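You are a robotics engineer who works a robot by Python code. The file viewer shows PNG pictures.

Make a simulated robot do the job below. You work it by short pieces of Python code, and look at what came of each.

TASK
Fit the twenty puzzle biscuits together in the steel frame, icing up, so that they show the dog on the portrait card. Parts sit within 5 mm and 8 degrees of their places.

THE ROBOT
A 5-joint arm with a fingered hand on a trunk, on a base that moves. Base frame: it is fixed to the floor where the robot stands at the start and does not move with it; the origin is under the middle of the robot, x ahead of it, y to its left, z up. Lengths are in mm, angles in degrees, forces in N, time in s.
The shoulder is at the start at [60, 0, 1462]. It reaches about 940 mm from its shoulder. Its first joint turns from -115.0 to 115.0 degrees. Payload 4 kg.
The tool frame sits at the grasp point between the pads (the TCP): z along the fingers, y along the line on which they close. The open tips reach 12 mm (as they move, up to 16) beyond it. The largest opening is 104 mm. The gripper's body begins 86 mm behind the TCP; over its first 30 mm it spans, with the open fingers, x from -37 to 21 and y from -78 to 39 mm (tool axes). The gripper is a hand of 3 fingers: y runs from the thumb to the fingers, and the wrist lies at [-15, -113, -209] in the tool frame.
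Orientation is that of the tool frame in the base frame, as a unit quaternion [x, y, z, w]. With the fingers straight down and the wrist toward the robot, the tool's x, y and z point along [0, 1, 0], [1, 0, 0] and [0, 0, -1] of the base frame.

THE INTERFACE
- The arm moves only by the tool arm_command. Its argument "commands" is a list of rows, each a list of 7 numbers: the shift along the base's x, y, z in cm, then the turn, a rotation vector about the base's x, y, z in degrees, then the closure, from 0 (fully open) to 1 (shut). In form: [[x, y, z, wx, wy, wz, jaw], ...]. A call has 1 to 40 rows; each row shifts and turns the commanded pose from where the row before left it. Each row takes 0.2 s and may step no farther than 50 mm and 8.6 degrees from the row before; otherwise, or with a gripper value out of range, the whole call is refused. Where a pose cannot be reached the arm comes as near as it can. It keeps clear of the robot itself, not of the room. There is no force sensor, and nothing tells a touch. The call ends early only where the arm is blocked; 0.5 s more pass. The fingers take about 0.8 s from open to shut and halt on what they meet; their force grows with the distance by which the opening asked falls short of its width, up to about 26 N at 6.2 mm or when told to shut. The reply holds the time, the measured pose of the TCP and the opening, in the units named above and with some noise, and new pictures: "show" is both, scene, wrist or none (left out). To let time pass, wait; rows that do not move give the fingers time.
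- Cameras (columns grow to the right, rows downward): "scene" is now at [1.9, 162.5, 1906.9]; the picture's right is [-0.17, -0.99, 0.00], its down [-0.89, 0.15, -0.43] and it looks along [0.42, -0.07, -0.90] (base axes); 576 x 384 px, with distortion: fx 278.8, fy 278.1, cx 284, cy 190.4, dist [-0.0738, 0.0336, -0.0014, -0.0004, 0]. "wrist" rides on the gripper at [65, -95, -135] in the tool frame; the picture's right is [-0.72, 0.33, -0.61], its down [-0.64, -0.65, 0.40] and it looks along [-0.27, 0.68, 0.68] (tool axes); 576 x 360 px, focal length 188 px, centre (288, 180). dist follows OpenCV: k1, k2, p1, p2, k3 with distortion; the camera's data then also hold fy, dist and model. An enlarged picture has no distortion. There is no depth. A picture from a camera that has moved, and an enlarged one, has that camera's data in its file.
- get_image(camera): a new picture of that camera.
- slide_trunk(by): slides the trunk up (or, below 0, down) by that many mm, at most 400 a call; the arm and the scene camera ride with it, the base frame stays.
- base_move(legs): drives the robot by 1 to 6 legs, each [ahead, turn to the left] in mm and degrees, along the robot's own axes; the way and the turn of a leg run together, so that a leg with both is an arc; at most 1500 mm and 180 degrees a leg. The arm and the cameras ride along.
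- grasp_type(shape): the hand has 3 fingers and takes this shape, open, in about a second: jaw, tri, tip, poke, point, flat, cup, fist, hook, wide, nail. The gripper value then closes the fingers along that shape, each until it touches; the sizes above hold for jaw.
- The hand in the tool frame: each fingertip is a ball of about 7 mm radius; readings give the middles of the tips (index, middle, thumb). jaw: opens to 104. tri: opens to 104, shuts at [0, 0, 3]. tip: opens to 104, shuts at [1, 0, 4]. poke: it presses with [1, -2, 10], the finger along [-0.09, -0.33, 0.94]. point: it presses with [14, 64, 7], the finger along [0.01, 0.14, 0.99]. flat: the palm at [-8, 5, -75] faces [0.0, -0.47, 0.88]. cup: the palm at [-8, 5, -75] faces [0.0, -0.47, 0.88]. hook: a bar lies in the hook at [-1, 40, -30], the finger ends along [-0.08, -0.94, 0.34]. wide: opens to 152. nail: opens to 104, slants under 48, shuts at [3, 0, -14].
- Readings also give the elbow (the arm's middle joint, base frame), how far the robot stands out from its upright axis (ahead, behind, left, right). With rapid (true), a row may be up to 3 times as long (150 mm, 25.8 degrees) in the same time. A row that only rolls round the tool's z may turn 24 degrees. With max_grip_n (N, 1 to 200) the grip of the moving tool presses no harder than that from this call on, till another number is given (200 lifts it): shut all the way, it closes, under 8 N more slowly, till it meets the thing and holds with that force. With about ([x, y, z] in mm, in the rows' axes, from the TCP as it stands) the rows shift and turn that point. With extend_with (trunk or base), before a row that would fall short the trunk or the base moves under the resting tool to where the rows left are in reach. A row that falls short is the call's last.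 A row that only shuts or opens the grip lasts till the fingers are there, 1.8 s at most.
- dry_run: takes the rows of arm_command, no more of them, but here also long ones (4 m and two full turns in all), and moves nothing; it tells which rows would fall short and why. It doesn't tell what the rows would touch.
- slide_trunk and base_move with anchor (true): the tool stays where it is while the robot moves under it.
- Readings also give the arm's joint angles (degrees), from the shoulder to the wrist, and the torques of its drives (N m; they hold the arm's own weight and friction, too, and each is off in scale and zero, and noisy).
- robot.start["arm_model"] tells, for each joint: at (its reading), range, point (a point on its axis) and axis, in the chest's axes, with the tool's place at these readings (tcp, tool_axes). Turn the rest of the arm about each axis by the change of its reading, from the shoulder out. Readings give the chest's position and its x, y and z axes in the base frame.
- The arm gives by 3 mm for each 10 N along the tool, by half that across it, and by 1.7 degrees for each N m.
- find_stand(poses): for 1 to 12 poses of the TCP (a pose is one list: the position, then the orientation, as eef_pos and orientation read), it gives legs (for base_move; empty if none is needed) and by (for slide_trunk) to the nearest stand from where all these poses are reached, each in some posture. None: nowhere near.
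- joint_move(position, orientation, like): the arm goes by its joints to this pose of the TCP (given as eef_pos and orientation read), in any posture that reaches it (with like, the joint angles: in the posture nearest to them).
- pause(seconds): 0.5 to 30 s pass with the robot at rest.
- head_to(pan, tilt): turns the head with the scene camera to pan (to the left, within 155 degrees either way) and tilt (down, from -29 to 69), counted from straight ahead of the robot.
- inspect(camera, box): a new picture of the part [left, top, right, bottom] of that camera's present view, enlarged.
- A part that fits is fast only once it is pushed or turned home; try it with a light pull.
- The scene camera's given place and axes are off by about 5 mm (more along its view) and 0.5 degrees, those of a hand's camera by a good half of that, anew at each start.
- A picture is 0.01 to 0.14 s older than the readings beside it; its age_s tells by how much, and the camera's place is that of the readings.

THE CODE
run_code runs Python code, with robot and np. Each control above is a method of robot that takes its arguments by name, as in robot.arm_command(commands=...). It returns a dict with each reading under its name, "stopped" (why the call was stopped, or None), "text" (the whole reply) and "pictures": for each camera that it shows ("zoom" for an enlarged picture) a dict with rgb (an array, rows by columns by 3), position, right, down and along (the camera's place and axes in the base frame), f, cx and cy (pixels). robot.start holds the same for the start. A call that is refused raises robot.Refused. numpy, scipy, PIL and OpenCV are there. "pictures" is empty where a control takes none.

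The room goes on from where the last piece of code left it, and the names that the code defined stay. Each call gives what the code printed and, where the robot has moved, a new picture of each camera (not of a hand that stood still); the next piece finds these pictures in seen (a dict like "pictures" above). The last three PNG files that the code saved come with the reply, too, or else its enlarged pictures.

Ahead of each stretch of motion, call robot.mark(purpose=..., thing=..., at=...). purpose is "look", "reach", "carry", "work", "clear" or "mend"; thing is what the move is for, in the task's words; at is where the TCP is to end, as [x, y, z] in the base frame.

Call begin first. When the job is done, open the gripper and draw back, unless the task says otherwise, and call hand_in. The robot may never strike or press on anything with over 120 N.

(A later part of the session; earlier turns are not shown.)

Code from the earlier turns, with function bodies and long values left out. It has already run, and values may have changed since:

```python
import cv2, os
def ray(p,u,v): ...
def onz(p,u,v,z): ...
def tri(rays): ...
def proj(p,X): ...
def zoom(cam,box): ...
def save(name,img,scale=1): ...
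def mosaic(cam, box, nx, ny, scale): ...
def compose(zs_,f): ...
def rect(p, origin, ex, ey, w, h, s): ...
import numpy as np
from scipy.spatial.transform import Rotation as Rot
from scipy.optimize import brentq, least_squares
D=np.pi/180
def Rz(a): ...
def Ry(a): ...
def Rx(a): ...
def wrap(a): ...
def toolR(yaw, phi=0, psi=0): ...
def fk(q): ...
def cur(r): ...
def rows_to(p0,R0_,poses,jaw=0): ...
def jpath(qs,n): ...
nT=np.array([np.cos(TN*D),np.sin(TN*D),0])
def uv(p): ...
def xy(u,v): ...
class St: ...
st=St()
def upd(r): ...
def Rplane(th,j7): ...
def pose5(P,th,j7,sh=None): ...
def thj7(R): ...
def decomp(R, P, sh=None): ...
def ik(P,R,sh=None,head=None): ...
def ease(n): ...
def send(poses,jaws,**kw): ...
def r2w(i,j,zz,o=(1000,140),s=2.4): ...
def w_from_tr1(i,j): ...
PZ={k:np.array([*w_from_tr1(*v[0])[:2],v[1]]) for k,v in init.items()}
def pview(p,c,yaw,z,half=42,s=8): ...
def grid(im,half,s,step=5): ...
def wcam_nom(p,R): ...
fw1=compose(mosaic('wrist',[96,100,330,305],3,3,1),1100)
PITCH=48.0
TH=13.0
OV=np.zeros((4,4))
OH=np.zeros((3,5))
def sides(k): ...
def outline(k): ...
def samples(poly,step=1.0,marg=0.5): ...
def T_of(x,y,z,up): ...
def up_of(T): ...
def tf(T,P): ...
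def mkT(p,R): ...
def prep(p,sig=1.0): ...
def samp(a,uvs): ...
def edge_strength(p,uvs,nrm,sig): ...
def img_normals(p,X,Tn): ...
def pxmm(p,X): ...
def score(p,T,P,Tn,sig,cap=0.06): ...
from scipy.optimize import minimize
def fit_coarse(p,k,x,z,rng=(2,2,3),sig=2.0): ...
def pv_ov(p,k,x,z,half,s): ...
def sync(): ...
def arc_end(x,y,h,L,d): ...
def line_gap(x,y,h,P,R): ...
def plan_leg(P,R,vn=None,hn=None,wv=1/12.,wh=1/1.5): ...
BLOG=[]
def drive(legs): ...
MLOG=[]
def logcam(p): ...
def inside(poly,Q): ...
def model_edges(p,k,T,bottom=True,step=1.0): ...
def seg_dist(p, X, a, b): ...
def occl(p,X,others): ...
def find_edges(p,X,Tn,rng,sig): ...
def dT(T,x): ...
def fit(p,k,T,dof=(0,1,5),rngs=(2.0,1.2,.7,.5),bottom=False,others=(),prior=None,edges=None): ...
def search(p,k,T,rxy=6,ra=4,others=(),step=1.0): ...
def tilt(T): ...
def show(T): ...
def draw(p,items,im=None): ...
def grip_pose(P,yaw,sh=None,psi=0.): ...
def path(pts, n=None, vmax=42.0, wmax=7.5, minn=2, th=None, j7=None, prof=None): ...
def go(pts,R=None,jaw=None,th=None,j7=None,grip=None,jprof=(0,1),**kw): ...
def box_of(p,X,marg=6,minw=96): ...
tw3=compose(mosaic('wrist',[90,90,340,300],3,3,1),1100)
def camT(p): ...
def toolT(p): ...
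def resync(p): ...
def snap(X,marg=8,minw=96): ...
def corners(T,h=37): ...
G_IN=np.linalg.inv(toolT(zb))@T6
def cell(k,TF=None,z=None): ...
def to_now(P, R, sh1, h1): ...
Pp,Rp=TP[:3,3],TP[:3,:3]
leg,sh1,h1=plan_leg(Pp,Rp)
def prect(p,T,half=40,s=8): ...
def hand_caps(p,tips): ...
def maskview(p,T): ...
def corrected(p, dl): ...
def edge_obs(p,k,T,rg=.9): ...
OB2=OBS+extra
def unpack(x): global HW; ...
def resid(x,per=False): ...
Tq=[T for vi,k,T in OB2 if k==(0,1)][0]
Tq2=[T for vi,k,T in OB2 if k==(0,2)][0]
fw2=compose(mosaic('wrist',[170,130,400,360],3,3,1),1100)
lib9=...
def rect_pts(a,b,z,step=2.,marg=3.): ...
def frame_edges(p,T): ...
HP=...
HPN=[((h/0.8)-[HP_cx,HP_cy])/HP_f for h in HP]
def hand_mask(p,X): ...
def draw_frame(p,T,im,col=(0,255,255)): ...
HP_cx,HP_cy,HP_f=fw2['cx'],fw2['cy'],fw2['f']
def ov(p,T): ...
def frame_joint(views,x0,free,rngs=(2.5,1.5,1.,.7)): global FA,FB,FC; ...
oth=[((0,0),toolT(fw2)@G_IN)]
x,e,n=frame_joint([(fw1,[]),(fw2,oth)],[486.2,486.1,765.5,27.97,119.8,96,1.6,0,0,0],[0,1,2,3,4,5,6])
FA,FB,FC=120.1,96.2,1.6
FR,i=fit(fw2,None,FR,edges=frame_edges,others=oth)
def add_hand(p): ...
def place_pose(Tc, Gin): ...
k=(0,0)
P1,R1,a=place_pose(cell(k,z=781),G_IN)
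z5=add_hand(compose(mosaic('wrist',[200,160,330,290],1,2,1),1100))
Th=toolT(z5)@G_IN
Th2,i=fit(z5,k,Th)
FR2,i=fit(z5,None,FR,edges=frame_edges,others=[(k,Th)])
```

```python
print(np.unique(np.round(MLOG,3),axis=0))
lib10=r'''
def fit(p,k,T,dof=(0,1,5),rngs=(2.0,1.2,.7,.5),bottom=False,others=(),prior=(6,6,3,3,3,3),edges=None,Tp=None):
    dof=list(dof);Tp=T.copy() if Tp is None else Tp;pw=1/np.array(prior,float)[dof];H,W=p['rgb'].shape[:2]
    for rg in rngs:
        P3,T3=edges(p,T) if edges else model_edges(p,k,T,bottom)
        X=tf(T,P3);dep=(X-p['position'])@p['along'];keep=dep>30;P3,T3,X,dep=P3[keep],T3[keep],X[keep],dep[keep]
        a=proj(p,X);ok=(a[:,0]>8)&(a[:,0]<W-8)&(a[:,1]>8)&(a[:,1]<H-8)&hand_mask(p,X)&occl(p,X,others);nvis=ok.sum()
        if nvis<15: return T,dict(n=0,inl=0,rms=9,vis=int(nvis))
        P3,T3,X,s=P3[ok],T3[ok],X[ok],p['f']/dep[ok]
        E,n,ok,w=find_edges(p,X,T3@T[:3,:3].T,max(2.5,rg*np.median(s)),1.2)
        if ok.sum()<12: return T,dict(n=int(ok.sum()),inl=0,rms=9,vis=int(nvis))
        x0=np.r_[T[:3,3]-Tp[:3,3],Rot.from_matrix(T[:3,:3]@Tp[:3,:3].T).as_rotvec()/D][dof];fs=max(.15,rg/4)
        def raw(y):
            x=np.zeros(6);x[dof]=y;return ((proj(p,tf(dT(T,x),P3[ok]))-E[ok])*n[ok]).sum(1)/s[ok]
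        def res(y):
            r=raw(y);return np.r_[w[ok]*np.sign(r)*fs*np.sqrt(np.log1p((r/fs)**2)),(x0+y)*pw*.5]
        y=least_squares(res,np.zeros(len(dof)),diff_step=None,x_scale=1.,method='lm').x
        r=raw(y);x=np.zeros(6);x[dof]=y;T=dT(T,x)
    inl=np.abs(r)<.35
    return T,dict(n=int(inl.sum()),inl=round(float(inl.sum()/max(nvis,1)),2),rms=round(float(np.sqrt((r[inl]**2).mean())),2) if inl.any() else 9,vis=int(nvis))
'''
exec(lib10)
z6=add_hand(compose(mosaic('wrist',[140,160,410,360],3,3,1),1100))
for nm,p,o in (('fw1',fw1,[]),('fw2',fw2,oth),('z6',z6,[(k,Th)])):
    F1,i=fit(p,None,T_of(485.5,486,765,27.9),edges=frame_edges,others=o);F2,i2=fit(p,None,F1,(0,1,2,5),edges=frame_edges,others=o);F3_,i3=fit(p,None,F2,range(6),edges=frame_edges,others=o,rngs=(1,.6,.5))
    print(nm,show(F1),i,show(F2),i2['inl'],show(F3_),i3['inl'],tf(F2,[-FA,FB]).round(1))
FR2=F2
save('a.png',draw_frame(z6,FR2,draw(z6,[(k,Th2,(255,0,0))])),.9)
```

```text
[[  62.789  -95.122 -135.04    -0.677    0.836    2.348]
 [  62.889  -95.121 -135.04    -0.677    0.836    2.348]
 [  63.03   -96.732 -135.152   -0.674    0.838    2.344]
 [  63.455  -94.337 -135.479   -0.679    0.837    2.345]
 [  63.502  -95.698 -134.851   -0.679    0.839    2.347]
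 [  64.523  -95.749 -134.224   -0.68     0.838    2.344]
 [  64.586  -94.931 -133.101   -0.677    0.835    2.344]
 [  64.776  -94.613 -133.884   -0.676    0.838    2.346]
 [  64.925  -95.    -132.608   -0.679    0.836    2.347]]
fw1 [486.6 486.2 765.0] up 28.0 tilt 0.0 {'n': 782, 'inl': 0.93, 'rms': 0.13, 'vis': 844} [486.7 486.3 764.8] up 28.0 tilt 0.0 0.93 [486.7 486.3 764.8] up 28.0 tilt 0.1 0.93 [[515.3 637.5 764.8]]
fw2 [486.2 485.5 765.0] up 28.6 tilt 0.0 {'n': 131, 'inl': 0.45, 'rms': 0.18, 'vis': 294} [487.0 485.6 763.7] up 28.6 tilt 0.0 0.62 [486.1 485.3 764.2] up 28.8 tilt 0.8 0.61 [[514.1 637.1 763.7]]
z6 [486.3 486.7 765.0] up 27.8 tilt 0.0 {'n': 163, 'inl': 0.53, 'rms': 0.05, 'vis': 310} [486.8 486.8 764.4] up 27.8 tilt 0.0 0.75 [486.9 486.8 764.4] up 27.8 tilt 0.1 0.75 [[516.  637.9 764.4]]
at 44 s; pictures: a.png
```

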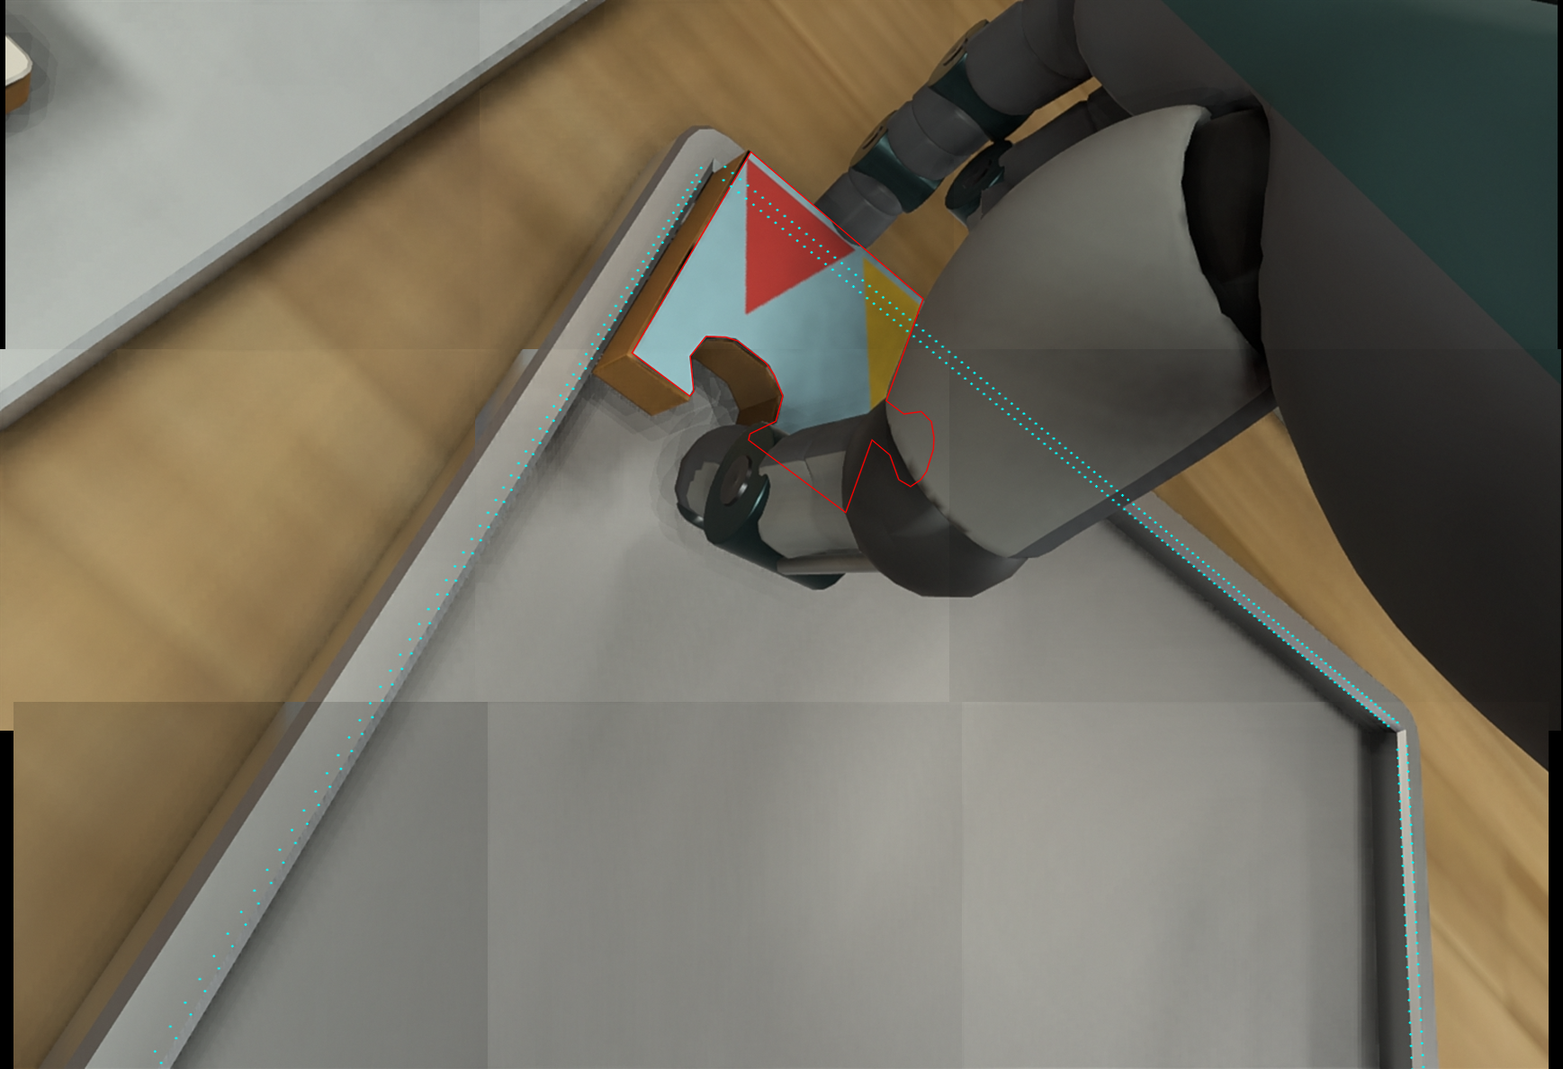

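```python
cor={'fw1':(fw1,(849,68.5),(1333,587)),'fw2':(fw2,(533.8,413.8),(1323.8,992.5)),'z6':(z6,(714/.9,161/.9),(1406/.9,730/.9))}
for j in (1,2): print(tri([ray(v[0],*v[j]) for v in cor.values()]))
for nm,(p,a,b) in cor.items():
    for zz in (765,766,767):
        A,B=onz(p,*a,zz),onz(p,*b,zz);print(nm,zz,A[:2].round(1),B[:2].round(1),np.linalg.norm(A-B).round(1),(90+np.degrees(np.arctan2(*(B-A)[1::-1]))).round(2))
Fq=T_of(486.0,485.9,766,27.95)
def strip(p,T,side,s=16):
    # picture across a wall: columns run outward
    out,al,h={'l':((-1,0),(0,1),120),'t':((0,1),(1,0),96),'r':((1,0),(0,1),120),'b':((0,-1),(1,0),96)}[side]
    o=tf(T,np.array(out)*(h-8)-np.array(al)*110)[0]
    im=rect(p,o,T[:3,:2]@out/4,T[:3,:2]@al,80,220,4);im=im.copy();im[::8,8*16]=(255,0,0);im[::8,12*16]=(0,0,255);im[::8,16*16]=(0,0,255);return im[::2]
save('a.png',np.vstack([np.hstack([strip(p,Fq,s) for s in 'ltrb']) for p in (fw1,z6)]))
```

```text
(array([515.17745024, 638.01783341, 766.58165821]), [np.float64(0.32309219973417685), np.float64(0.46968636014517906), np.float64(0.14980203554194121)])
(array([629.69773705, 424.14026278, 765.16800622]), [np.float64(0.17183242640712013), np.float64(0.9508719759486373), np.float64(0.9320103960322417)])
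fw1 765 [515.9 639.4] [630.1 424.3] 243.5 27.96
fw1 766 [515.2 638.5] [629.  424.2] 242.6 27.96
fw1 767 [514.5 637.6] [627.8 424.1] 241.7 27.96
fw2 765 [516.6 638.1] [630.4 422.6] 243.7 27.85
fw2 766 [516. 638.] [629.2 423.7] 242.4 27.85
fw2 767 [515.5 637.8] [628.  424.7] 241.1 27.85
z6 765 [516.3 638.3] [629.  425.4] 240.9 27.9
z6 766 [515.5 638.1] [627.4 426.7] 239.3 27.9
z6 767 [514.7 638. ] [625.9 427.9] 237.7 27.9
at 44 s; pictures: a.png
```

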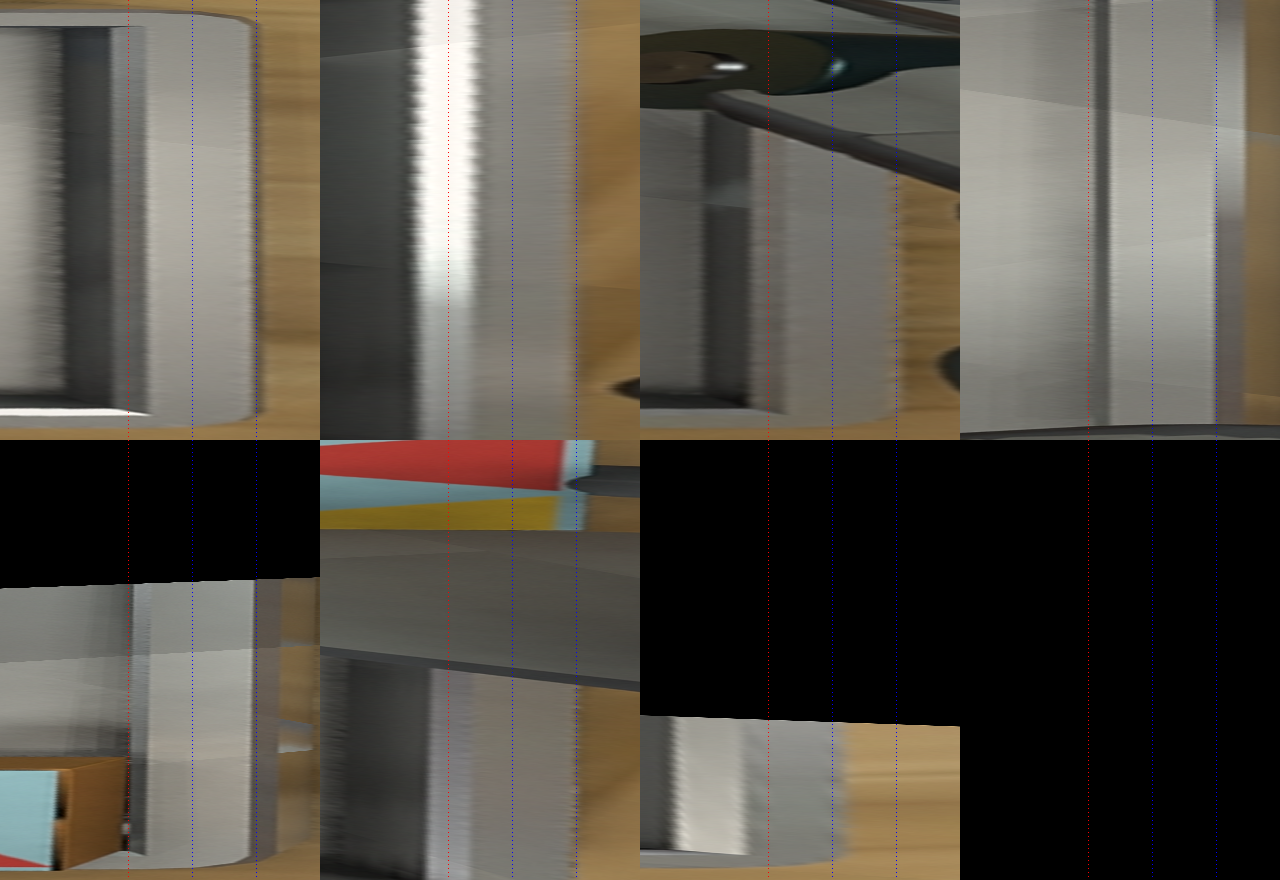

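```python
FA,FB=120.,96.
lib11=r'''
def frame_edges(p,T):
    c=T[:3,:3].T@(p['position']-T[:3,3])
    P1,T1=rect_pts(FA+1.55,FB+1.55,0);P2,T2=rect_pts(FA,FB,-1.9);P3,T3=rect_pts(FA+7.9,FB+7.9,0,2.,9.)
    N=np.c_[-T2[:,1],T2[:,0]];d=c-P2;vis=((N*d[:,:2]).sum(1)/d[:,2])>-0.6
    return np.vstack([P1,P2[vis],P3]),np.vstack([T1,T2[vis],T3])
def fit_multi(p,k,T,starts,dof=(0,1,2,5),**kw):
    best=None
    for s in starts:
        T1,i=fit(p,k,dT(T,[*s,0,0,0]),dof,Tp=T,**kw)
        if best is None or i['n']>best[1]['n']: best=(T1,i)
    return best
ST3=[(a,b,c) for a in(-1.5,0,1.5) for b in(-1.5,0,1.5) for c in (-1.5,0,1.5)]
'''
exec(lib11)
FR=T_of(486.3,486.0,765.5,27.93)
import time;t0=time.time()
for nm,p,o in (('fw1',fw1,[]),('fw2',fw2,oth),('z6',z6,[(k,Th)])):
    F2,i2=fit_multi(p,None,FR,ST3,edges=frame_edges,others=o,rngs=(1.2,.8,.5));F3_,i3=fit(p,None,F2,range(6),edges=frame_edges,others=o,rngs=(.8,.6,.5))
    print(nm,show(F2),i2,show(F3_),i3['inl'],time.time()-t0)
FR2=F2
print('off',(np.linalg.inv(FR2)@Th2)[:3,3].round(1),up_of(Th2)-up_of(FR2))
save('a.png',draw_frame(z6,FR2,draw(z6,[(k,Th2,(255,0,0))]))[80:700,450:1250],1.3)
```

```text
fw1 [486.3 486.0 765.6] up 28.0 tilt 0.0 {'n': 1095, 'inl': 0.86, 'rms': 0.14, 'vis': 1268} [486.4 486.2 765.3] up 27.9 tilt 0.1 0.87 4.860137462615967
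fw2 [486.6 486.0 766.5] up 27.8 tilt 0.0 {'n': 410, 'inl': 0.94, 'rms': 0.13, 'vis': 436} [486.3 485.9 766.8] up 27.9 tilt 0.2 0.94 8.085007429122925
z6 [488.0 486.2 763.9] up 27.8 tilt 0.0 {'n': 440, 'inl': 0.94, 'rms': 0.12, 'vis': 466} [487.4 486.2 764.6] up 27.9 tilt 0.3 0.94 11.729876518249512
off [-97.3  69.   15.1] -0.46947022047628195
at 44 s; pictures: a.png
```

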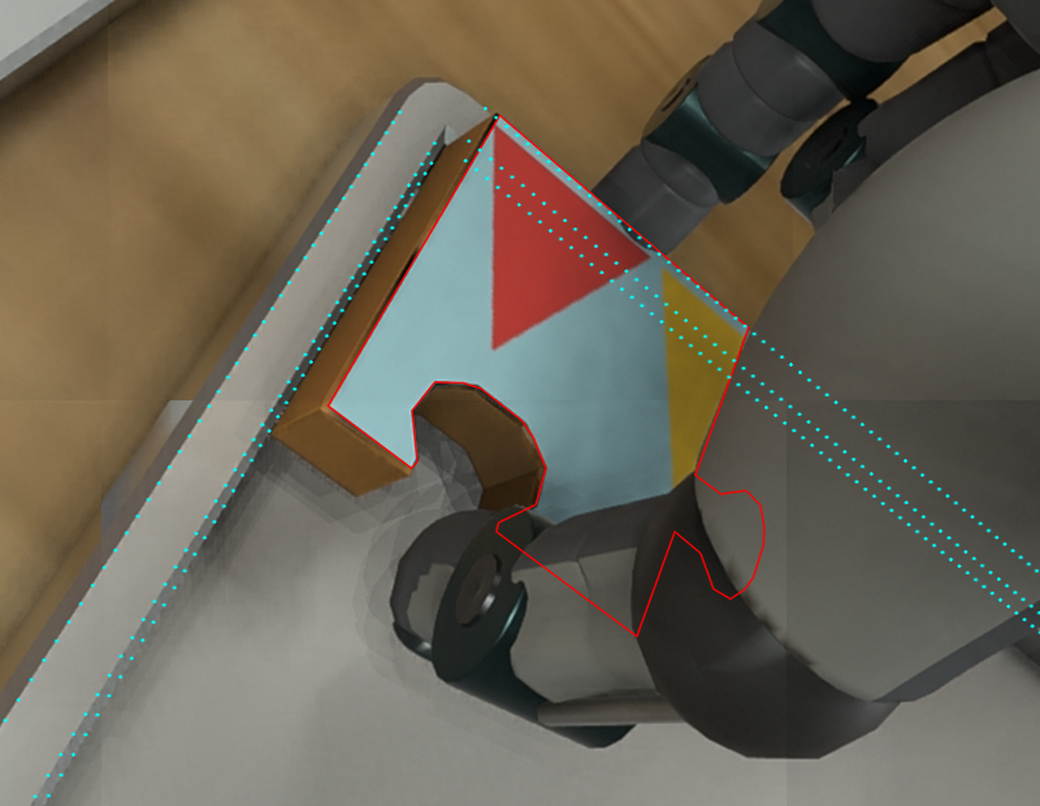

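```python
def rel_measure(k,others=(),box=None,Fguess=None,starts=None):
    p=add_hand(compose(mosaic('wrist',box or [140,160,410,360],3,2,1),1000))
    Th=toolT(p)@G_IN;Th2,ih=fit(p,k,Th,rngs=(1.2,.7,.5))
    F,i=fit_multi(p,None,FR if Fguess is None else Fguess,starts or [(0,0,0),(0,0,1.5),(0,0,-1.5),(1.5,0,0),(-1.5,0,0),(0,1.5,0),(0,-1.5,0)],edges=frame_edges,others=[(k,Th)]+list(others),rngs=(1.2,.8,.5))
    rel=np.linalg.inv(F)@Th2
    print('held',ih,'frame',i,'in frame',rel[:3,3].round(1),'turn %.1f tilt %.1f'%(up_of(rel)-90,tilt(rel)),'slip',(Th2[:3,3]-Th[:3,3]).round(1))
    return p,F,Th2,rel
d=FR[:3,:3]@np.array([1.5,2.8,0])
P0=st.cp.copy();th_,j7_,_=decomp(st.cR,st.cp)
poses=[(P,pose5(P,th_,j7_)[0]) for P in (P0+d*.7,P0+d-[0,0,1.5],P0+d-[0,0,4],P0+d-[0,0,6])]
r=send(poses,1.0);print(st.tips,st.p-st.cp,r['joint torques'])
p,F,Th2,rel=rel_measure(k)
save('a.png',draw_frame(p,F,draw(p,[(k,Th2,(255,0,0))]))[40:600,450:1150],1.3)
```

```text
[[  0.4  26.7   4.2]
 [ -8.9  -1.6 -59.5]
 [ -1.  -29.2   2.5]] [0.22867067 1.07515518 0.89378846] [-0.17, -16.86, -0.13, -4.49, 0.03, -0.27, -0.07]
held {'n': 113, 'inl': 0.95, 'rms': 0.07, 'vis': 119} frame {'n': 437, 'inl': 0.92, 'rms': 0.12, 'vis': 477} in frame [-95.9  72.7  10.1] turn 1.4 tilt 0.1 slip [ 0.3 -0.5  0. ]
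at 45 s; pictures: scene, wrist, a.png
```

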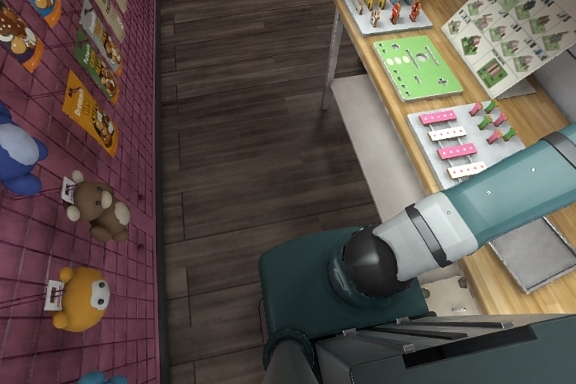

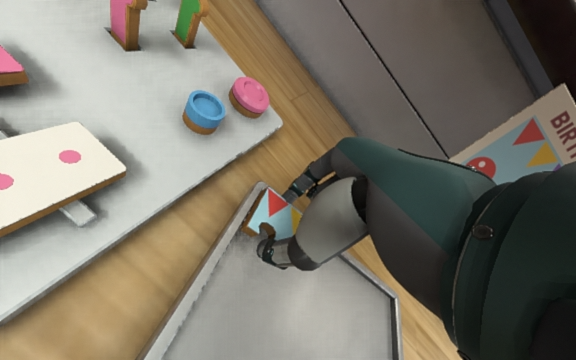

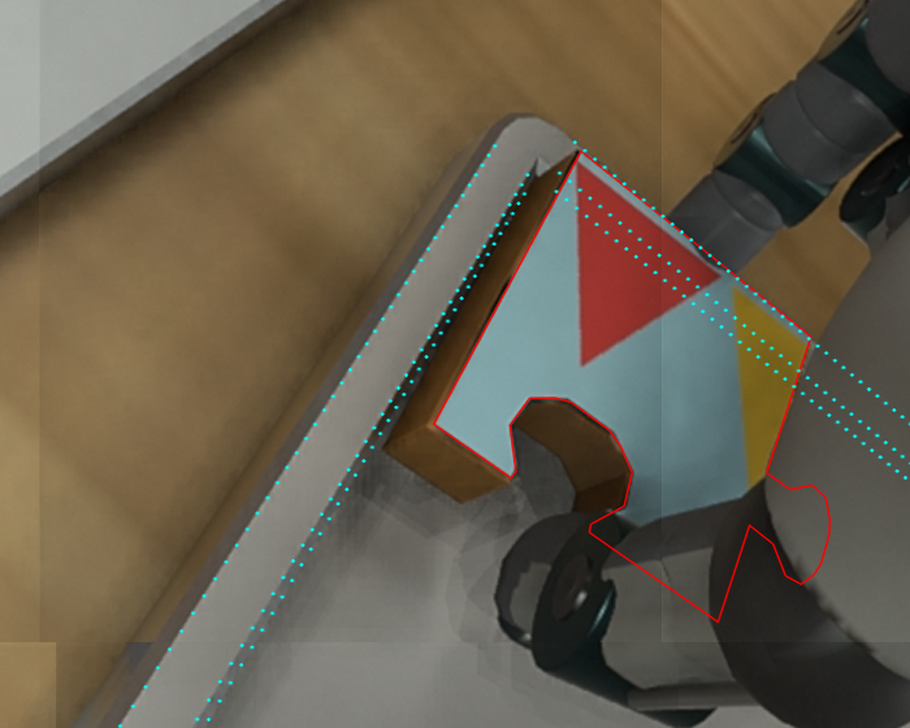

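```python
robot.mark(purpose='clear',thing='puzzle biscuit for the top left corner',at=[float(x) for x in st.cp+[0,0,45]])
r=send([(st.cp,st.cR)],0.44);print(st.tips)
r=go([st.cp+[0,0,45]],jaw=0.3,jprof=(.3,1),n=4);print(st.tips,st.gap)
p=add_hand(compose(mosaic('wrist',[140,160,410,360],3,2,1),1000))
F,i=fit_multi(p,None,FR,[(0,0,0),(0,0,1.5),(0,0,-1.5),(1.5,0,0),(-1.5,0,0),(0,1.5,0),(0,-1.5,0)],edges=frame_edges,others=[(k,cell(k))],rngs=(1.2,.8,.5))
T=search(p,k,cell(k,F,F[2,3]+4),4,4);T,i2=fit(p,k,T,(0,1,2,5));rel=np.linalg.inv(F)@T;print(show(F),i,rel[:3,3].round(1),up_of(rel)-90,i2)
save('a.png',draw_frame(p,F,draw(p,[(k,T,(255,0,0))]))[40:700,350:1050],1.3)
```

```text
[[  0.   35.7   4.5]
 [ -9.9  -3.2 -47.9]
 [  0.3 -37.4   3.1]]
[[ -0.4  43.    4.2]
 [ -8.5  -5.1 -47.7]
 [  0.4 -43.1   3.2]] 72.4
[487.7 485.2 765.8] up 27.9 tilt 0.0 {'n': 500, 'inl': 0.92, 'rms': 0.15, 'vis': 542} [-96.2  70.8   3.7] 0.6754900391187988 {'n': 141, 'inl': 0.88, 'rms': 0.08, 'vis': 161}
at 48 s; pictures: scene, wrist, a.png
```

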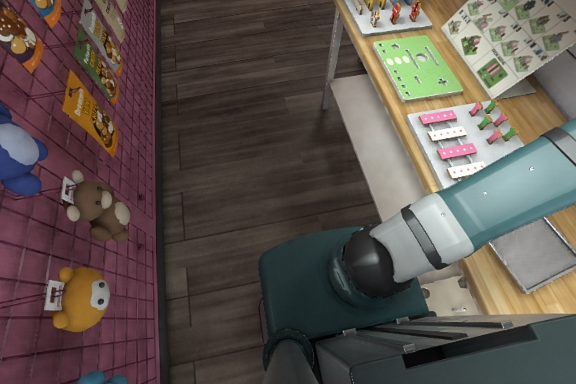

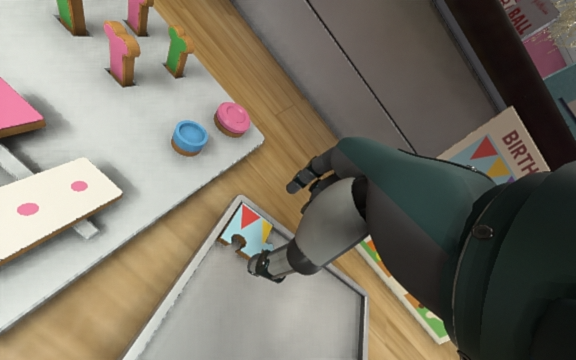

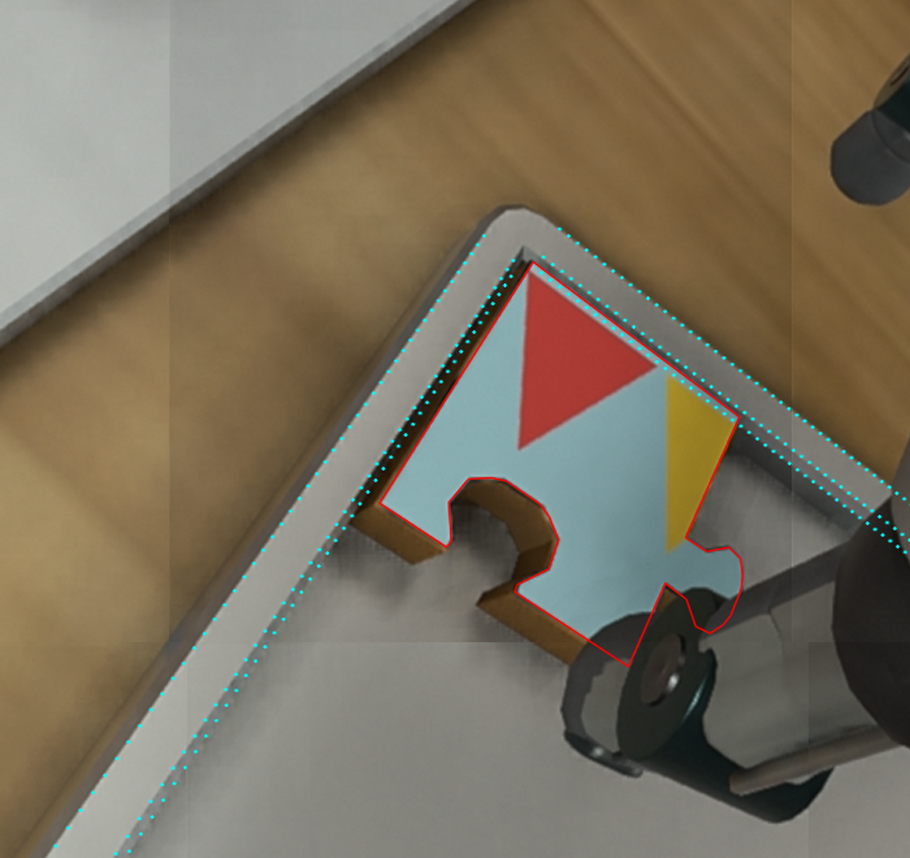

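```python
PLACED={(0,0):rel}
lib12=r'''
HP_OPEN=None
TIPMID=np.array([-0.7,-2.2,7.0]);DEPTH=2.0
ZTRAY=766.
SRC={k:T_of(PZ[k][0],PZ[k][1],ZTRAY,PZ[k][2]) for k in PZ}
def c_of(d): return float(np.clip((118.6-d)/105.,0,1))
def drive(legs):
    a=(st.ch.copy(),st.head,st.sh.copy());r=upd(robot.base_move(legs=[[float(x) for x in l] for l in legs]))
    Q=Rz(st.head-a[1]);st.cp=st.sh+Q@(st.cp-a[2]);st.cR=Q@st.cR;st.cp=(st.cp+st.p)/2;st.cR=pose5(st.cp,*decomp(st.cR,st.cp)[:2])[0]
    d=st.ch-a[0];hm=(a[1]+st.head)/2*D
    BLOG.append((np.round(legs,1).tolist(),round(float(d[0]*np.cos(hm)+d[1]*np.sin(hm)),1),round(float(-d[0]*np.sin(hm)+d[1]*np.cos(hm)),1),round(float(wrap(st.head-a[1])),2)))
    print('drive',BLOG[-1],'base uv',uv(st.ch).round(0),'head',round(st.head,1),r['stopped'] or '')
    if r['stopped']: raise RuntimeError(r['stopped'])
    return r
def mark(purpose,thing,at): robot.mark(purpose=purpose,thing=thing,at=[round(float(x),1) for x in at])
def grip_geom(T,g):
    a,b=np.array(g[0],float),np.array(g[1],float);d=T[:3,:2]@(a-b)
    return tf(T,[*(a+b)/2,-DEPTH])[0],np.degrees(np.arctan2(d[1],d[0])),np.linalg.norm(a-b)
def grasp_at(T,g,sh=None):
    G,yaw,w=grip_geom(T,g);P=G.copy()
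    for _ in range(3): R,ph=grip_pose(P,yaw,sh);P=G-R@TIPMID
    return P,R,ph
def pic(X,marg=8,n=(1,1),f=1000):
    w=robot.get_image(camera='wrist')['pictures']['wrist'];b=box_of(w,X,marg,96)
    if n==(1,1): p=zoom('wrist',np.round(b))
    else: p=compose(mosaic('wrist',b,n[0],n[1],1),f)
    return p
def transit(P,R,sh1,h1,vlim=265.,via=None,**kw):
    # arm to the pose that rides to (P,R), pulled in if it would pass too near the card
    P=np.array(P,float);dv=uv(P)[1]-vlim
    if dv>0:
        e=(P-sh1)*[1,1,0];e/=np.linalg.norm(e);P=P-e*dv/(e@nT)
    Pc,Rc=to_now(P,R,sh1,h1)
    th,j7,_=decomp(R,P,sh1)
    if 'j7' in kw: j7=kw.pop('j7')
    go((via or [])+[Pc],th=th,j7=j7,**kw);return dv>0
def others_near(k,T,rad=110): return [(k2,T2) for k2,T2 in SRC.items() if k2!=k and k2 not in PLACED and np.linalg.norm(T2[:2,3]-T[:2,3])<rad]
def locate(k,T,rxy=6,ra=4,hand=False):
    p=pic(corners(T,38),6)
    if hand: add_hand(p)
    T1=search(p,k,T,rxy,ra);T1,i=fit_multi(p,k,T1,[(0,0,0)],(0,1,2,5),prior=(6,6,1.5,3,3,3));return p,T1,i
def circ(p,im,X,r,col):
    c=proj(p,X)[0];cv2.circle(im,(int(c[0]),int(c[1])),int(r*pxmm(p,X)),col,1,cv2.LINE_AA)
def reach(k,g,name,phi=0.,vn=None,hn=None,lift=True,slack=13.,hover=38.):
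    T=SRC[k];G,yaw,w=grip_geom(T,g);R=toolR(yaw,phi);P=G-R@TIPMID
    leg,sh1,h1=plan_leg(P,R,vn,hn);print('stand',leg.round(1),uv(sh1).round(0),{a:float(b) for a,b in ik(P,R,sh1,h1).items()})
    q=ik(P,R,sh1,h1);assert abs(q['j1'])<110 and q['d']<690
    mark('reach',name,P);via=[st.cp+[0,0,55]] if lift else []
    if abs(leg[0])>12:
        far=transit(P+[0,0,hover+8],R,sh1,h1,via=via,jaw=c_of(w+slack+6),jprof=(.3,1));drive([leg]);via=[]
    else: far=True
    if far:
        P,R,ph=grasp_at(T,g);go(via+[P+[0,0,hover]],R,jaw=c_of(w+slack+6),jprof=(.3,1))
def grasp(k,g,slack=13.,tol=1.6,force=8):
    global G_IN
    p0,T,i=locate(k,SRC[k]);print('hover',show(T),i,(T[:3,3]-SRC[k][:3,3]).round(1));assert i['inl']>.5
    w=grip_geom(T,g)[2];P,R,ph=grasp_at(T,g);Pc=st.cp+P-toolT(p0)[:3,3];print('phi %.1f'%ph,'shift',(Pc-st.cp).round(1))
    im0=draw(p0,[(k,T,(255,0,0))])
    for b in g[:2]: circ(p0,im0,tf(T,[*b,0])[0],7,(0,255,0))
    go([Pc+[0,0,22],Pc],R,jaw=c_of(w+slack),n=max(5,int(np.linalg.norm(Pc-st.cp)/14)))
    for it in range(3):
        p1=pic(corners(T,34),6);add_hand(p1);T1=search(p1,k,T,3,2);T1,i=fit(p1,k,T1,(0,1,2,5),prior=(6,6,1.5,3,3,3))
        TT=toolT(p1);e=TT[:3,:3].T@(grip_geom(T1,g)[0]-tf(TT,TIPMID)[0]);print('down: miss in tool axes',e.round(1),i);assert i['inl']>.5
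        if abs(e[0])<tol and abs(e[1])<3 and abs(e[2])<1.2: break
        go([st.cp+TT[:3,:3]@e],n=2)
    Gi=np.linalg.inv(TT)@T1
    send([(st.cp,st.cR)],1.0,max_grip_n=force)
    p2=pic(corners(T1,34),6);add_hand(p2);T2=search(p2,k,toolT(p2)@Gi,4,4);T2,i=fit(p2,k,T2)
    G_IN=np.linalg.inv(toolT(p2))@T2;m=np.linalg.inv(T1)@TT@G_IN
    print('held',G_IN[:3,3].round(1),i,'moved',m[:2,3].round(1),'%.1f deg'%(up_of(m)-90),'tips',st.tips[[0,2]].tolist(),'span %.1f of %.1f'%(np.linalg.norm(st.tips[0]-st.tips[2]),w))
    save('a.png',np.hstack([im0,draw(p2,[(k,T2,(255,0,0))])]));SRC[k]=T2;st.last=p2
    assert i['inl']>.5
'''
exec(lib12)
NAMES={(0,0):'red-flag',(0,1):'purple-flag',(0,2):'hat-top',(0,3):'pink-flag',(0,4):'white-flag',(1,0):'red-balloon',(1,1):'left-ear',(1,2):'eyes',(1,3):'right-ear',(1,4):'yellow-balloon',
(2,0):'strings',(2,1):'left-cheek',(2,2):'muzzle',(2,3):'right-cheek',(2,4):'star',(3,0):'gift',(3,1):'ball',(3,2):'bandana',(3,3):'paw',(3,4):'bone'}
def nm(k): return 'puzzle biscuit with the '+NAMES[k].replace('-',' ')
k=(0,1);g=((2.5,29.9),(2.5,-42.9))
reach(k,g,nm(k),lift=False)
grasp(k,g)
```

```text
stand [-638.6    2.3] [-331. -353.] {'j1': 102.5, 'j2': 52.8, 'j4': 91.2, 'j6': -1.0, 'j7': 0.0, 'd': 488.0, 'err': 0.0}
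drive ([[-638.6, 2.3]], -634.6, 0.3, 1.81) base uv [-387. -355.] head 107.5 
hover [757.7 -221.2 765.6] up 5.6 tilt 0.0 {'n': 203, 'inl': 0.97, 'rms': 0.1, 'vis': 210} [ 0.3 -1.1 -0.4]
phi -0.3 shift [  3.7   1.9 -46.1]
down: miss in tool axes [-0.4  0.3 -0.5] {'n': 128, 'inl': 0.93, 'rms': 0.07, 'vis': 138}
held [1.8 4.5 4.4] {'n': 138, 'inl': 0.99, 'rms': 0.09, 'vis': 140} moved [-0.4 -0.1] 0.0 deg tips [[-0.4, 34.1, 4.7], [0.1, -36.0, 2.8]] span 70.1 of 72.8
at 56 s; pictures: scene, wrist, a.png
```

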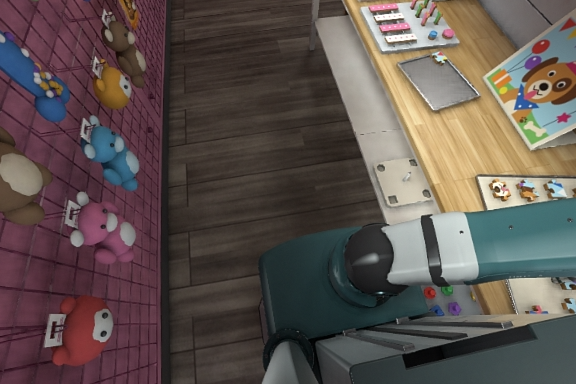

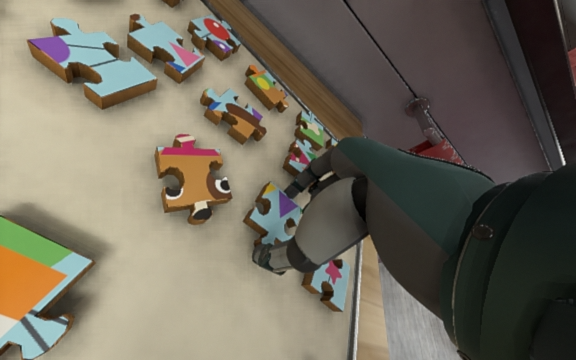

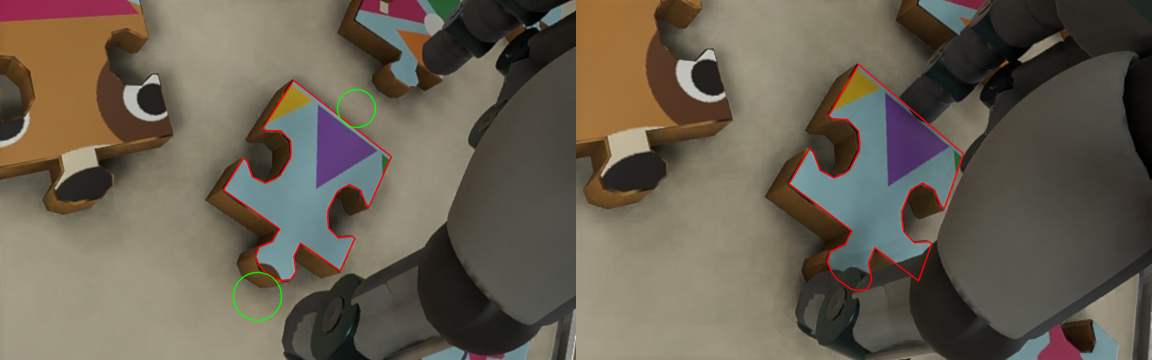

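```python
lib13=r'''
from scipy.spatial import cKDTree
ZREL=3.9
def relT(x,y,a,z=ZREL): return T_of(x,y,z,90+a)
def nominal(k): return np.array([(k[1]-2)*PITCH,(1.5-k[0])*PITCH,0.])
def xya(T): return np.array([T[0,3],T[1,3],wrap(up_of(T)-90)])
def nbrs(k): return [q for q in PLACED if q!=k and abs(q[0]-k[0])+abs(q[1]-k[1])==1]
def dense(k): return samples(np.array(outline(k)),.25,0.01)[0]
def clear_fn(k,placed=None):
    placed=PLACED if placed is None else placed
    P=np.vstack([outline(k),samples(outline(k),1.)[0]]);N=[]
    for q in placed:
        if q!=k and abs(q[0]-k[0])+abs(q[1]-k[1])==1:
            o=tf(placed[q],outline(q))[:,:2];N.append((o,cKDTree(tf(placed[q],np.vstack([dense(q),outline(q)]))[:,:2])))
    def f(x):
        X=tf(relT(*x),P)[:,:2];out=[]
        for o,tr in N:
            d=tr.query(X)[0];d=np.where(inside(o,X),-d,d);out.append(d)
        w=np.minimum(FA-np.abs(X[:,0]),FB-np.abs(X[:,1]))+1.0
        return out+[w]
    return f
def best_target(k):
    f=clear_fn(k);n=nominal(k)
    def cost(x): return sum(np.maximum(2.0-d.min(),0)**2 for d in f(x))*1.0+.35*((x-n)[:2]**2).sum()+.12*x[2]**2
    r=minimize(cost,n,method='Nelder-Mead',options=dict(initial_simplex=np.vstack([n,n+np.eye(3)*.5]),xatol=.02,fatol=1e-4));return r.x
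def board_edges(p,T):
    P,Tn=frame_edges(p,T);P=[P];Tn=[Tn]
    for q,Tq in PLACED.items():
        a,b=samples(outline(q),2.);P.append(tf(Tq,a));Tn.append(np.c_[b,np.zeros(len(b))]@Tq[:3,:3].T)
    P=np.vstack(P);Tn=np.vstack(Tn)
    if PLACED:
        ok=occl(p,tf(T,P),[(q,T@Tq) for q,Tq in PLACED.items()]);P,Tn=P[ok],Tn[ok]
    return P,Tn
ST7=[(0,0,0),(0,0,1.5),(0,0,-1.5),(1.7,0,0),(-1.7,0,0),(0,1.7,0),(0,-1.7,0)]
def board_pic():
    w=robot.get_image(camera='wrist')['pictures']['wrist']
    X=tf(FR,rect_pts(FA+10,FB+10,0,8.)[0]);X=X[(X-w['position'])@w['along']>25];q=proj(w,X);q=np.vstack([q,[[235,175],[310,250]]])
    l,t=np.clip(q.min(0)-4,[40,40],None);r,b=np.clip(q.max(0)+4,None,[440,360])
    return compose(mosaic('wrist',[l,t,r,b],int(np.ceil((r-l)/125)),int(np.ceil((b-t)/80)),1),900)
def measure(k,held=True,update=True,Fg=None,starts=ST7,verbose=True):
    global G_IN
    p=board_pic();p['hand']=HPN if held else HPO;oth=[];Th=None
    if held:
        Th0=toolT(p)@G_IN;Th,ih=fit(p,k,Th0,rngs=(1.5,.8,.5));oth=[(k,Th)]
        if ih['inl']<.8:
            T6,i6=fit(p,k,Th0,range(6),rngs=(2.5,1.5,.8,.5),prior=(2,2,1.5,3,8,4))
            if i6['n']>ih['n']*1.1: Th,ih=T6,i6;oth=[(k,Th)];print('  (tilted in hand)')
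        sl=np.linalg.inv(Th0)@Th;G_IN=np.linalg.inv(toolT(p))@Th
    F,i=fit_multi(p,None,FR if Fg is None else Fg,starts,edges=board_edges,others=oth,rngs=(1.3,.8,.5))
    msg='frame %s inl %.2f/%d'%((F[:3,3]-FR[:3,3]).round(1),i['inl'],i['vis'])
    if update:
        for q in nbrs(k):
            Tq,iq=fit(p,q,F@PLACED[q],others=oth,rngs=(1.3,.8,.5),prior=(1.5,1.5,1,1,1,1.5))
            if iq['n']>45 and iq['inl']>.55: PLACED[q]=np.linalg.inv(F)@Tq
            msg+=' | %s %s %d'%(q,(xya(PLACED[q])-nominal(q)).round(1),iq['n'])
    rel=None
    if held:
        rel=np.linalg.inv(F)@Th
        msg+='\n  held off %s z %.1f tilt %.1f inl %.2f slip %s %.1f'%((xya(rel)-nominal(k)).round(1),rel[2,3],tilt(rel),ih['inl'],sl[:3,3].round(1),up_of(sl)-90)
        msg+=' gaps %s'%[round(float(d.min()),1) for d in clear_fn(k)(xya(rel))]
    if verbose: print(msg)
    st.last=p;st.F=F;st.Th=Th
    assert i['inl']>.55,'frame fit poor'
    return p,F,Th,rel
def view(p,F,k,Th=None,size=520,s=1.):
    im=draw(p,[(q,F@Tq,(0,255,0)) for q,Tq in PLACED.items()]+([(k,Th,(255,0,0))] if Th is not None else []))
    c=proj(p,F@np.r_[nominal(k)[:2],8,1][:,None].ravel()[:4] if False else tf(F,[*nominal(k)[:2],8]))[0].astype(int)
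    im=np.pad(im,((size,size),(size,size),(0,0)));return im[c[1]+size//2+size//10:c[1]+size//2+size-size//10,c[0]+size//2:c[0]+size//2+size]
HPO=[(np.array(h,float)-[288,180])/187.9 for h in ([(246,262),(256,248),(285,238),(297,215),(310,195),(300,190),(288,197),(283,185),(300,165),(340,135),(420,150),(576,150),(576,360),(450,360),(400,290),(365,235),(330,262),(305,277),(280,280),(255,280)],)]
def carry(k,name,vn=None,hn=None,j7=None,Tc=None,hover=42.):
    Tc=FR@relT(*nominal(k)) if Tc is None else Tc
    TP=Tc@np.linalg.inv(G_IN);P,R=TP[:3,3],TP[:3,:3]
    leg,sh1,h1=plan_leg(P,R,vn,hn);q=ik(P,R,sh1,h1);print('stand',leg.round(1),uv(sh1).round(0),{a:float(b) for a,b in q.items()});assert abs(q['j1'])<110 and q['d']<690
    mark('carry',name,P);kw={} if j7 is None else dict(j7=j7)
    transit(P+[0,0,hover],R,sh1,h1,vlim=300,via=[st.cp+[0,0,60]],**kw)
    if abs(leg[0])>8: drive([leg])
def aim(k,p,F,x,z):
    P,R,a=place_pose(F@relT(*x,z),G_IN);return st.cp+P-toolT(p)[:3,3],R,a
def lower(k,z=None):
    p,F,Th,rel=measure(k);st.tgt=best_target(k);z=ZREL+TH+3. if z is None else z
    Pc,R,a=aim(k,p,F,st.tgt,z);print('target',(st.tgt-nominal(k)).round(1),'tilt left %.1f'%a,'shift',(Pc-st.cp).round(1));assert abs(a)<3.5
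    go([Pc+[0,0,14],Pc],R,n=max(4,int(np.linalg.norm(Pc-st.cp)/10)))
    p,F,Th,rel=measure(k,update=False);st.rel=rel;save('a.png',view(p,F,k,Th))
'''
exec(lib13)
carry(k,nm(k));lower(k)
```

```text
stand [581.6  -0.6] [ 255. -352.] {'j1': 79.5, 'j2': 54.3, 'j4': 87.0, 'j6': 1.9, 'j7': -0.2, 'd': 506.0, 'err': 0.0}
drive ([[581.6, -0.6]], 584.7, 1.4, -1.79) base uv [ 198. -348.] head 105.7 
frame [1.3 0.8 0.7] inl 0.95/615 | (0, 0) [-0.4 -1.2  0.7] 196
  held off [ 9.   3.9 -1.2] z 45.9 tilt 0.1 inl 1.00 slip [0.  0.1 0. ] 0.1 gaps [-1.8, -2.3]
target [-0.  -0.6  0.7] tilt left -0.5 shift [ -8.1   5.8 -26. ]
frame [1.6 1.  1.2] inl 0.90/583
  held off [-0.7 -1.9  0.3] z 19.6 tilt 0.4 inl 0.99 slip [-0.  0.  0.] -0.0 gaps [0.7, 3.9]
at 63 s; pictures: scene, wrist, a.png
```

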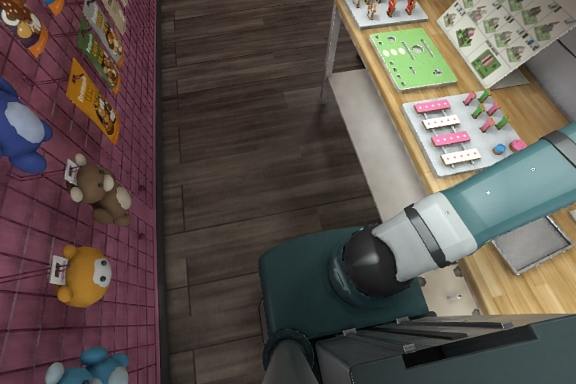

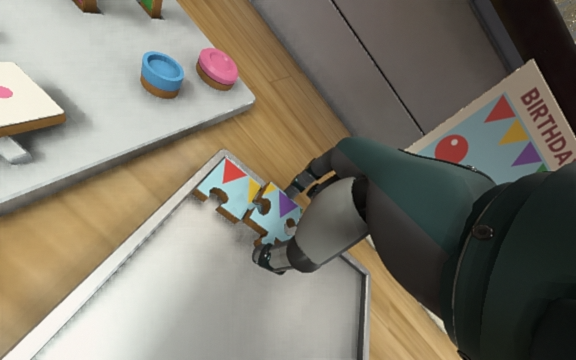

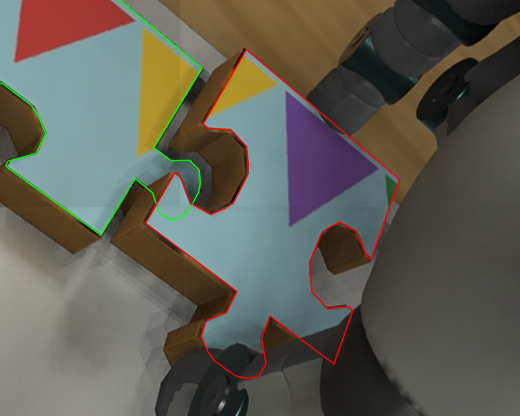

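```python
lib14=r'''
TIPZ=2.3
def floor_z(k,x):
    # lowest height of the held biscuit's icing at which both fingertips still clear what lies under them
    Gi=np.linalg.inv(G_IN);z=ZREL+.3
    for t in st.tips[[0,2]]:
        b=tf(Gi,t+[-.8,-.8,TIPZ])[0];c=tf(relT(*x),b[:2])[0][:2];need=-9.
        dw=min(FA-abs(c[0]),FB-abs(c[1]))
        if dw<7: need=max(need,np.sqrt(max(49-max(dw+1,0)**2,0))-7)
        for q,Tq in PLACED.items():
            if q==k: continue
            o=tf(Tq,outline(q))[:,:2];d=0 if inside(o,c[None])[0] else np.linalg.norm(tf(Tq,samples(outline(q),1.)[0])[:,:2]-c,axis=1).min()
            if d<11: need=max(need,ZREL+np.sqrt(max(49-max(d-4,0)**2,0))-7)
        z=max(z,need+7-b[2]+.3)
    return z
def insert(k,name,release=True,tol=.5):
    p,F,rel=st.last,st.F,st.rel;x=st.tgt;zf=floor_z(k,x);e=xya(rel)-x
    Pc,R,a=aim(k,p,F,x,zf)
    if abs(e[2])<.6: th,j7,_=decomp(st.cR,st.cp);Pc=st.cp+F[:3,:3]@np.array([-e[0],-e[1],zf-rel[2,3]])
    else: th,j7,_=decomp(R,Pc)
    d=Pc-st.cp;P0=st.cp.copy();dz=-d[2]
    steps=[(1,min(.5,dz)),(1,min(2.,dz))] if np.hypot(*d[:2])>tol else [(1,min(2.,dz))]
    while steps[-1][1]<dz-1e-6: steps.append((1,min(steps[-1][1]+3.5,dz)))
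    send([(P,pose5(P,th,j7)[0]) for P in [P0+[d[0]*s,d[1]*s,-z] for s,z in steps]],1.0)
    print('wanted z %.1f'%zf);p,F,Th,rel=measure(k,update=False);st.rel=rel;save('a.png',view(p,F,k,Th))
    ok=rel[2,3]<zf+1.6 and tilt(rel)<3 and min(d.min() for d in clear_fn(k)(xya(rel))[:-1] or [np.array([1.])])>-.3
    if ok and release: let_go(k,name)
    elif not ok: raise RuntimeError('not in')
def let_go(k,name,extra=9.):
    mark('clear',name,st.cp+[0,0,45]);span=np.linalg.norm(st.tips[0]-st.tips[2]);rel=st.rel
    send([(st.cp,st.cR)],c_of(span+3+extra));check(k,xya(rel))
def check(k,x):
    p,F,_,_=measure(k,held=False,update=False,verbose=False)
    T=search(p,k,F@relT(*x),3,2);T,i=fit(p,k,T,(0,1,2,5),prior=(3,3,1,3,3,3));r4=np.linalg.inv(F)@T
    T,i3=fit(p,k,F@relT(*xya(r4)));PLACED[k]=np.linalg.inv(F)@T
    print('lies at',(xya(PLACED[k])-nominal(k)).round(1),'z %.1f'%r4[2,3],i3,'gaps',[round(float(d.min()),1) for d in clear_fn(k)(xya(PLACED[k]))]);save('b.png',view(p,F,k))
    assert i3['inl']>.7 and abs(r4[2,3]-ZREL)<1.6,'check placing'
'''
exec(lib14)
insert(k,nm(k))
```

```text
wanted z 10.0
frame [ 2.  -0.1  0.8] inl 0.85/574
  held off [1.  1.2 0.1] z 10.5 tilt 0.4 inl 0.99 slip [-0. -0.  0.] -0.1 gaps [-0.4, 0.8]
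Traceback (most recent call last):
  File "code37", line 41, in <module>
    insert(k,nm(k))
    ~~~~~~^^^^^^^^^
RuntimeError: not in
at 65 s; pictures: scene, wrist, a.png
```

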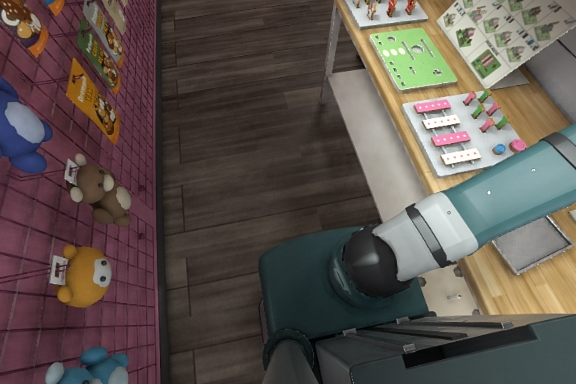

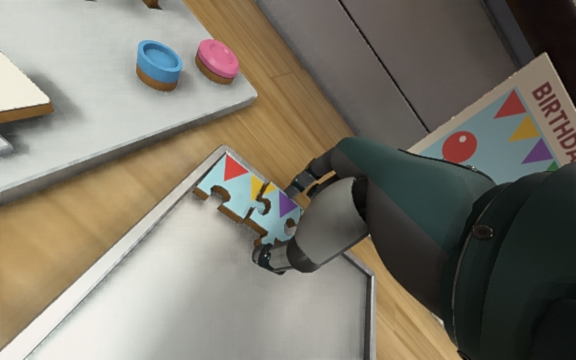

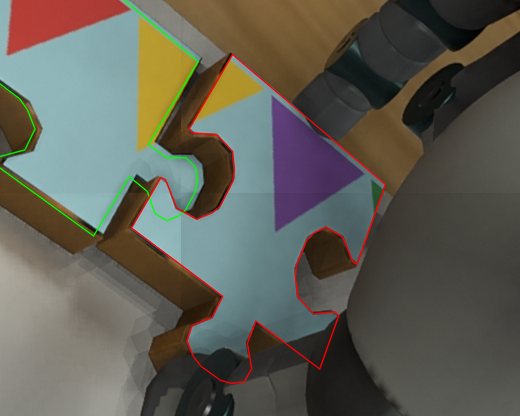

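```python
let_go(k,nm(k))
p,F,_,_=measure(k,held=False)
```

```text
lies at [1.1 0.7 0. ] z 3.8 {'n': 159, 'inl': 0.99, 'rms': 0.07, 'vis': 160} gaps [0.1, 1.4]
frame [ 1.9 -0.1  0.8] inl 0.87/675 | (0, 0) [ 0.3 -0.5  2.2] 191
at 66 s; pictures: scene, wrist, b.png
```

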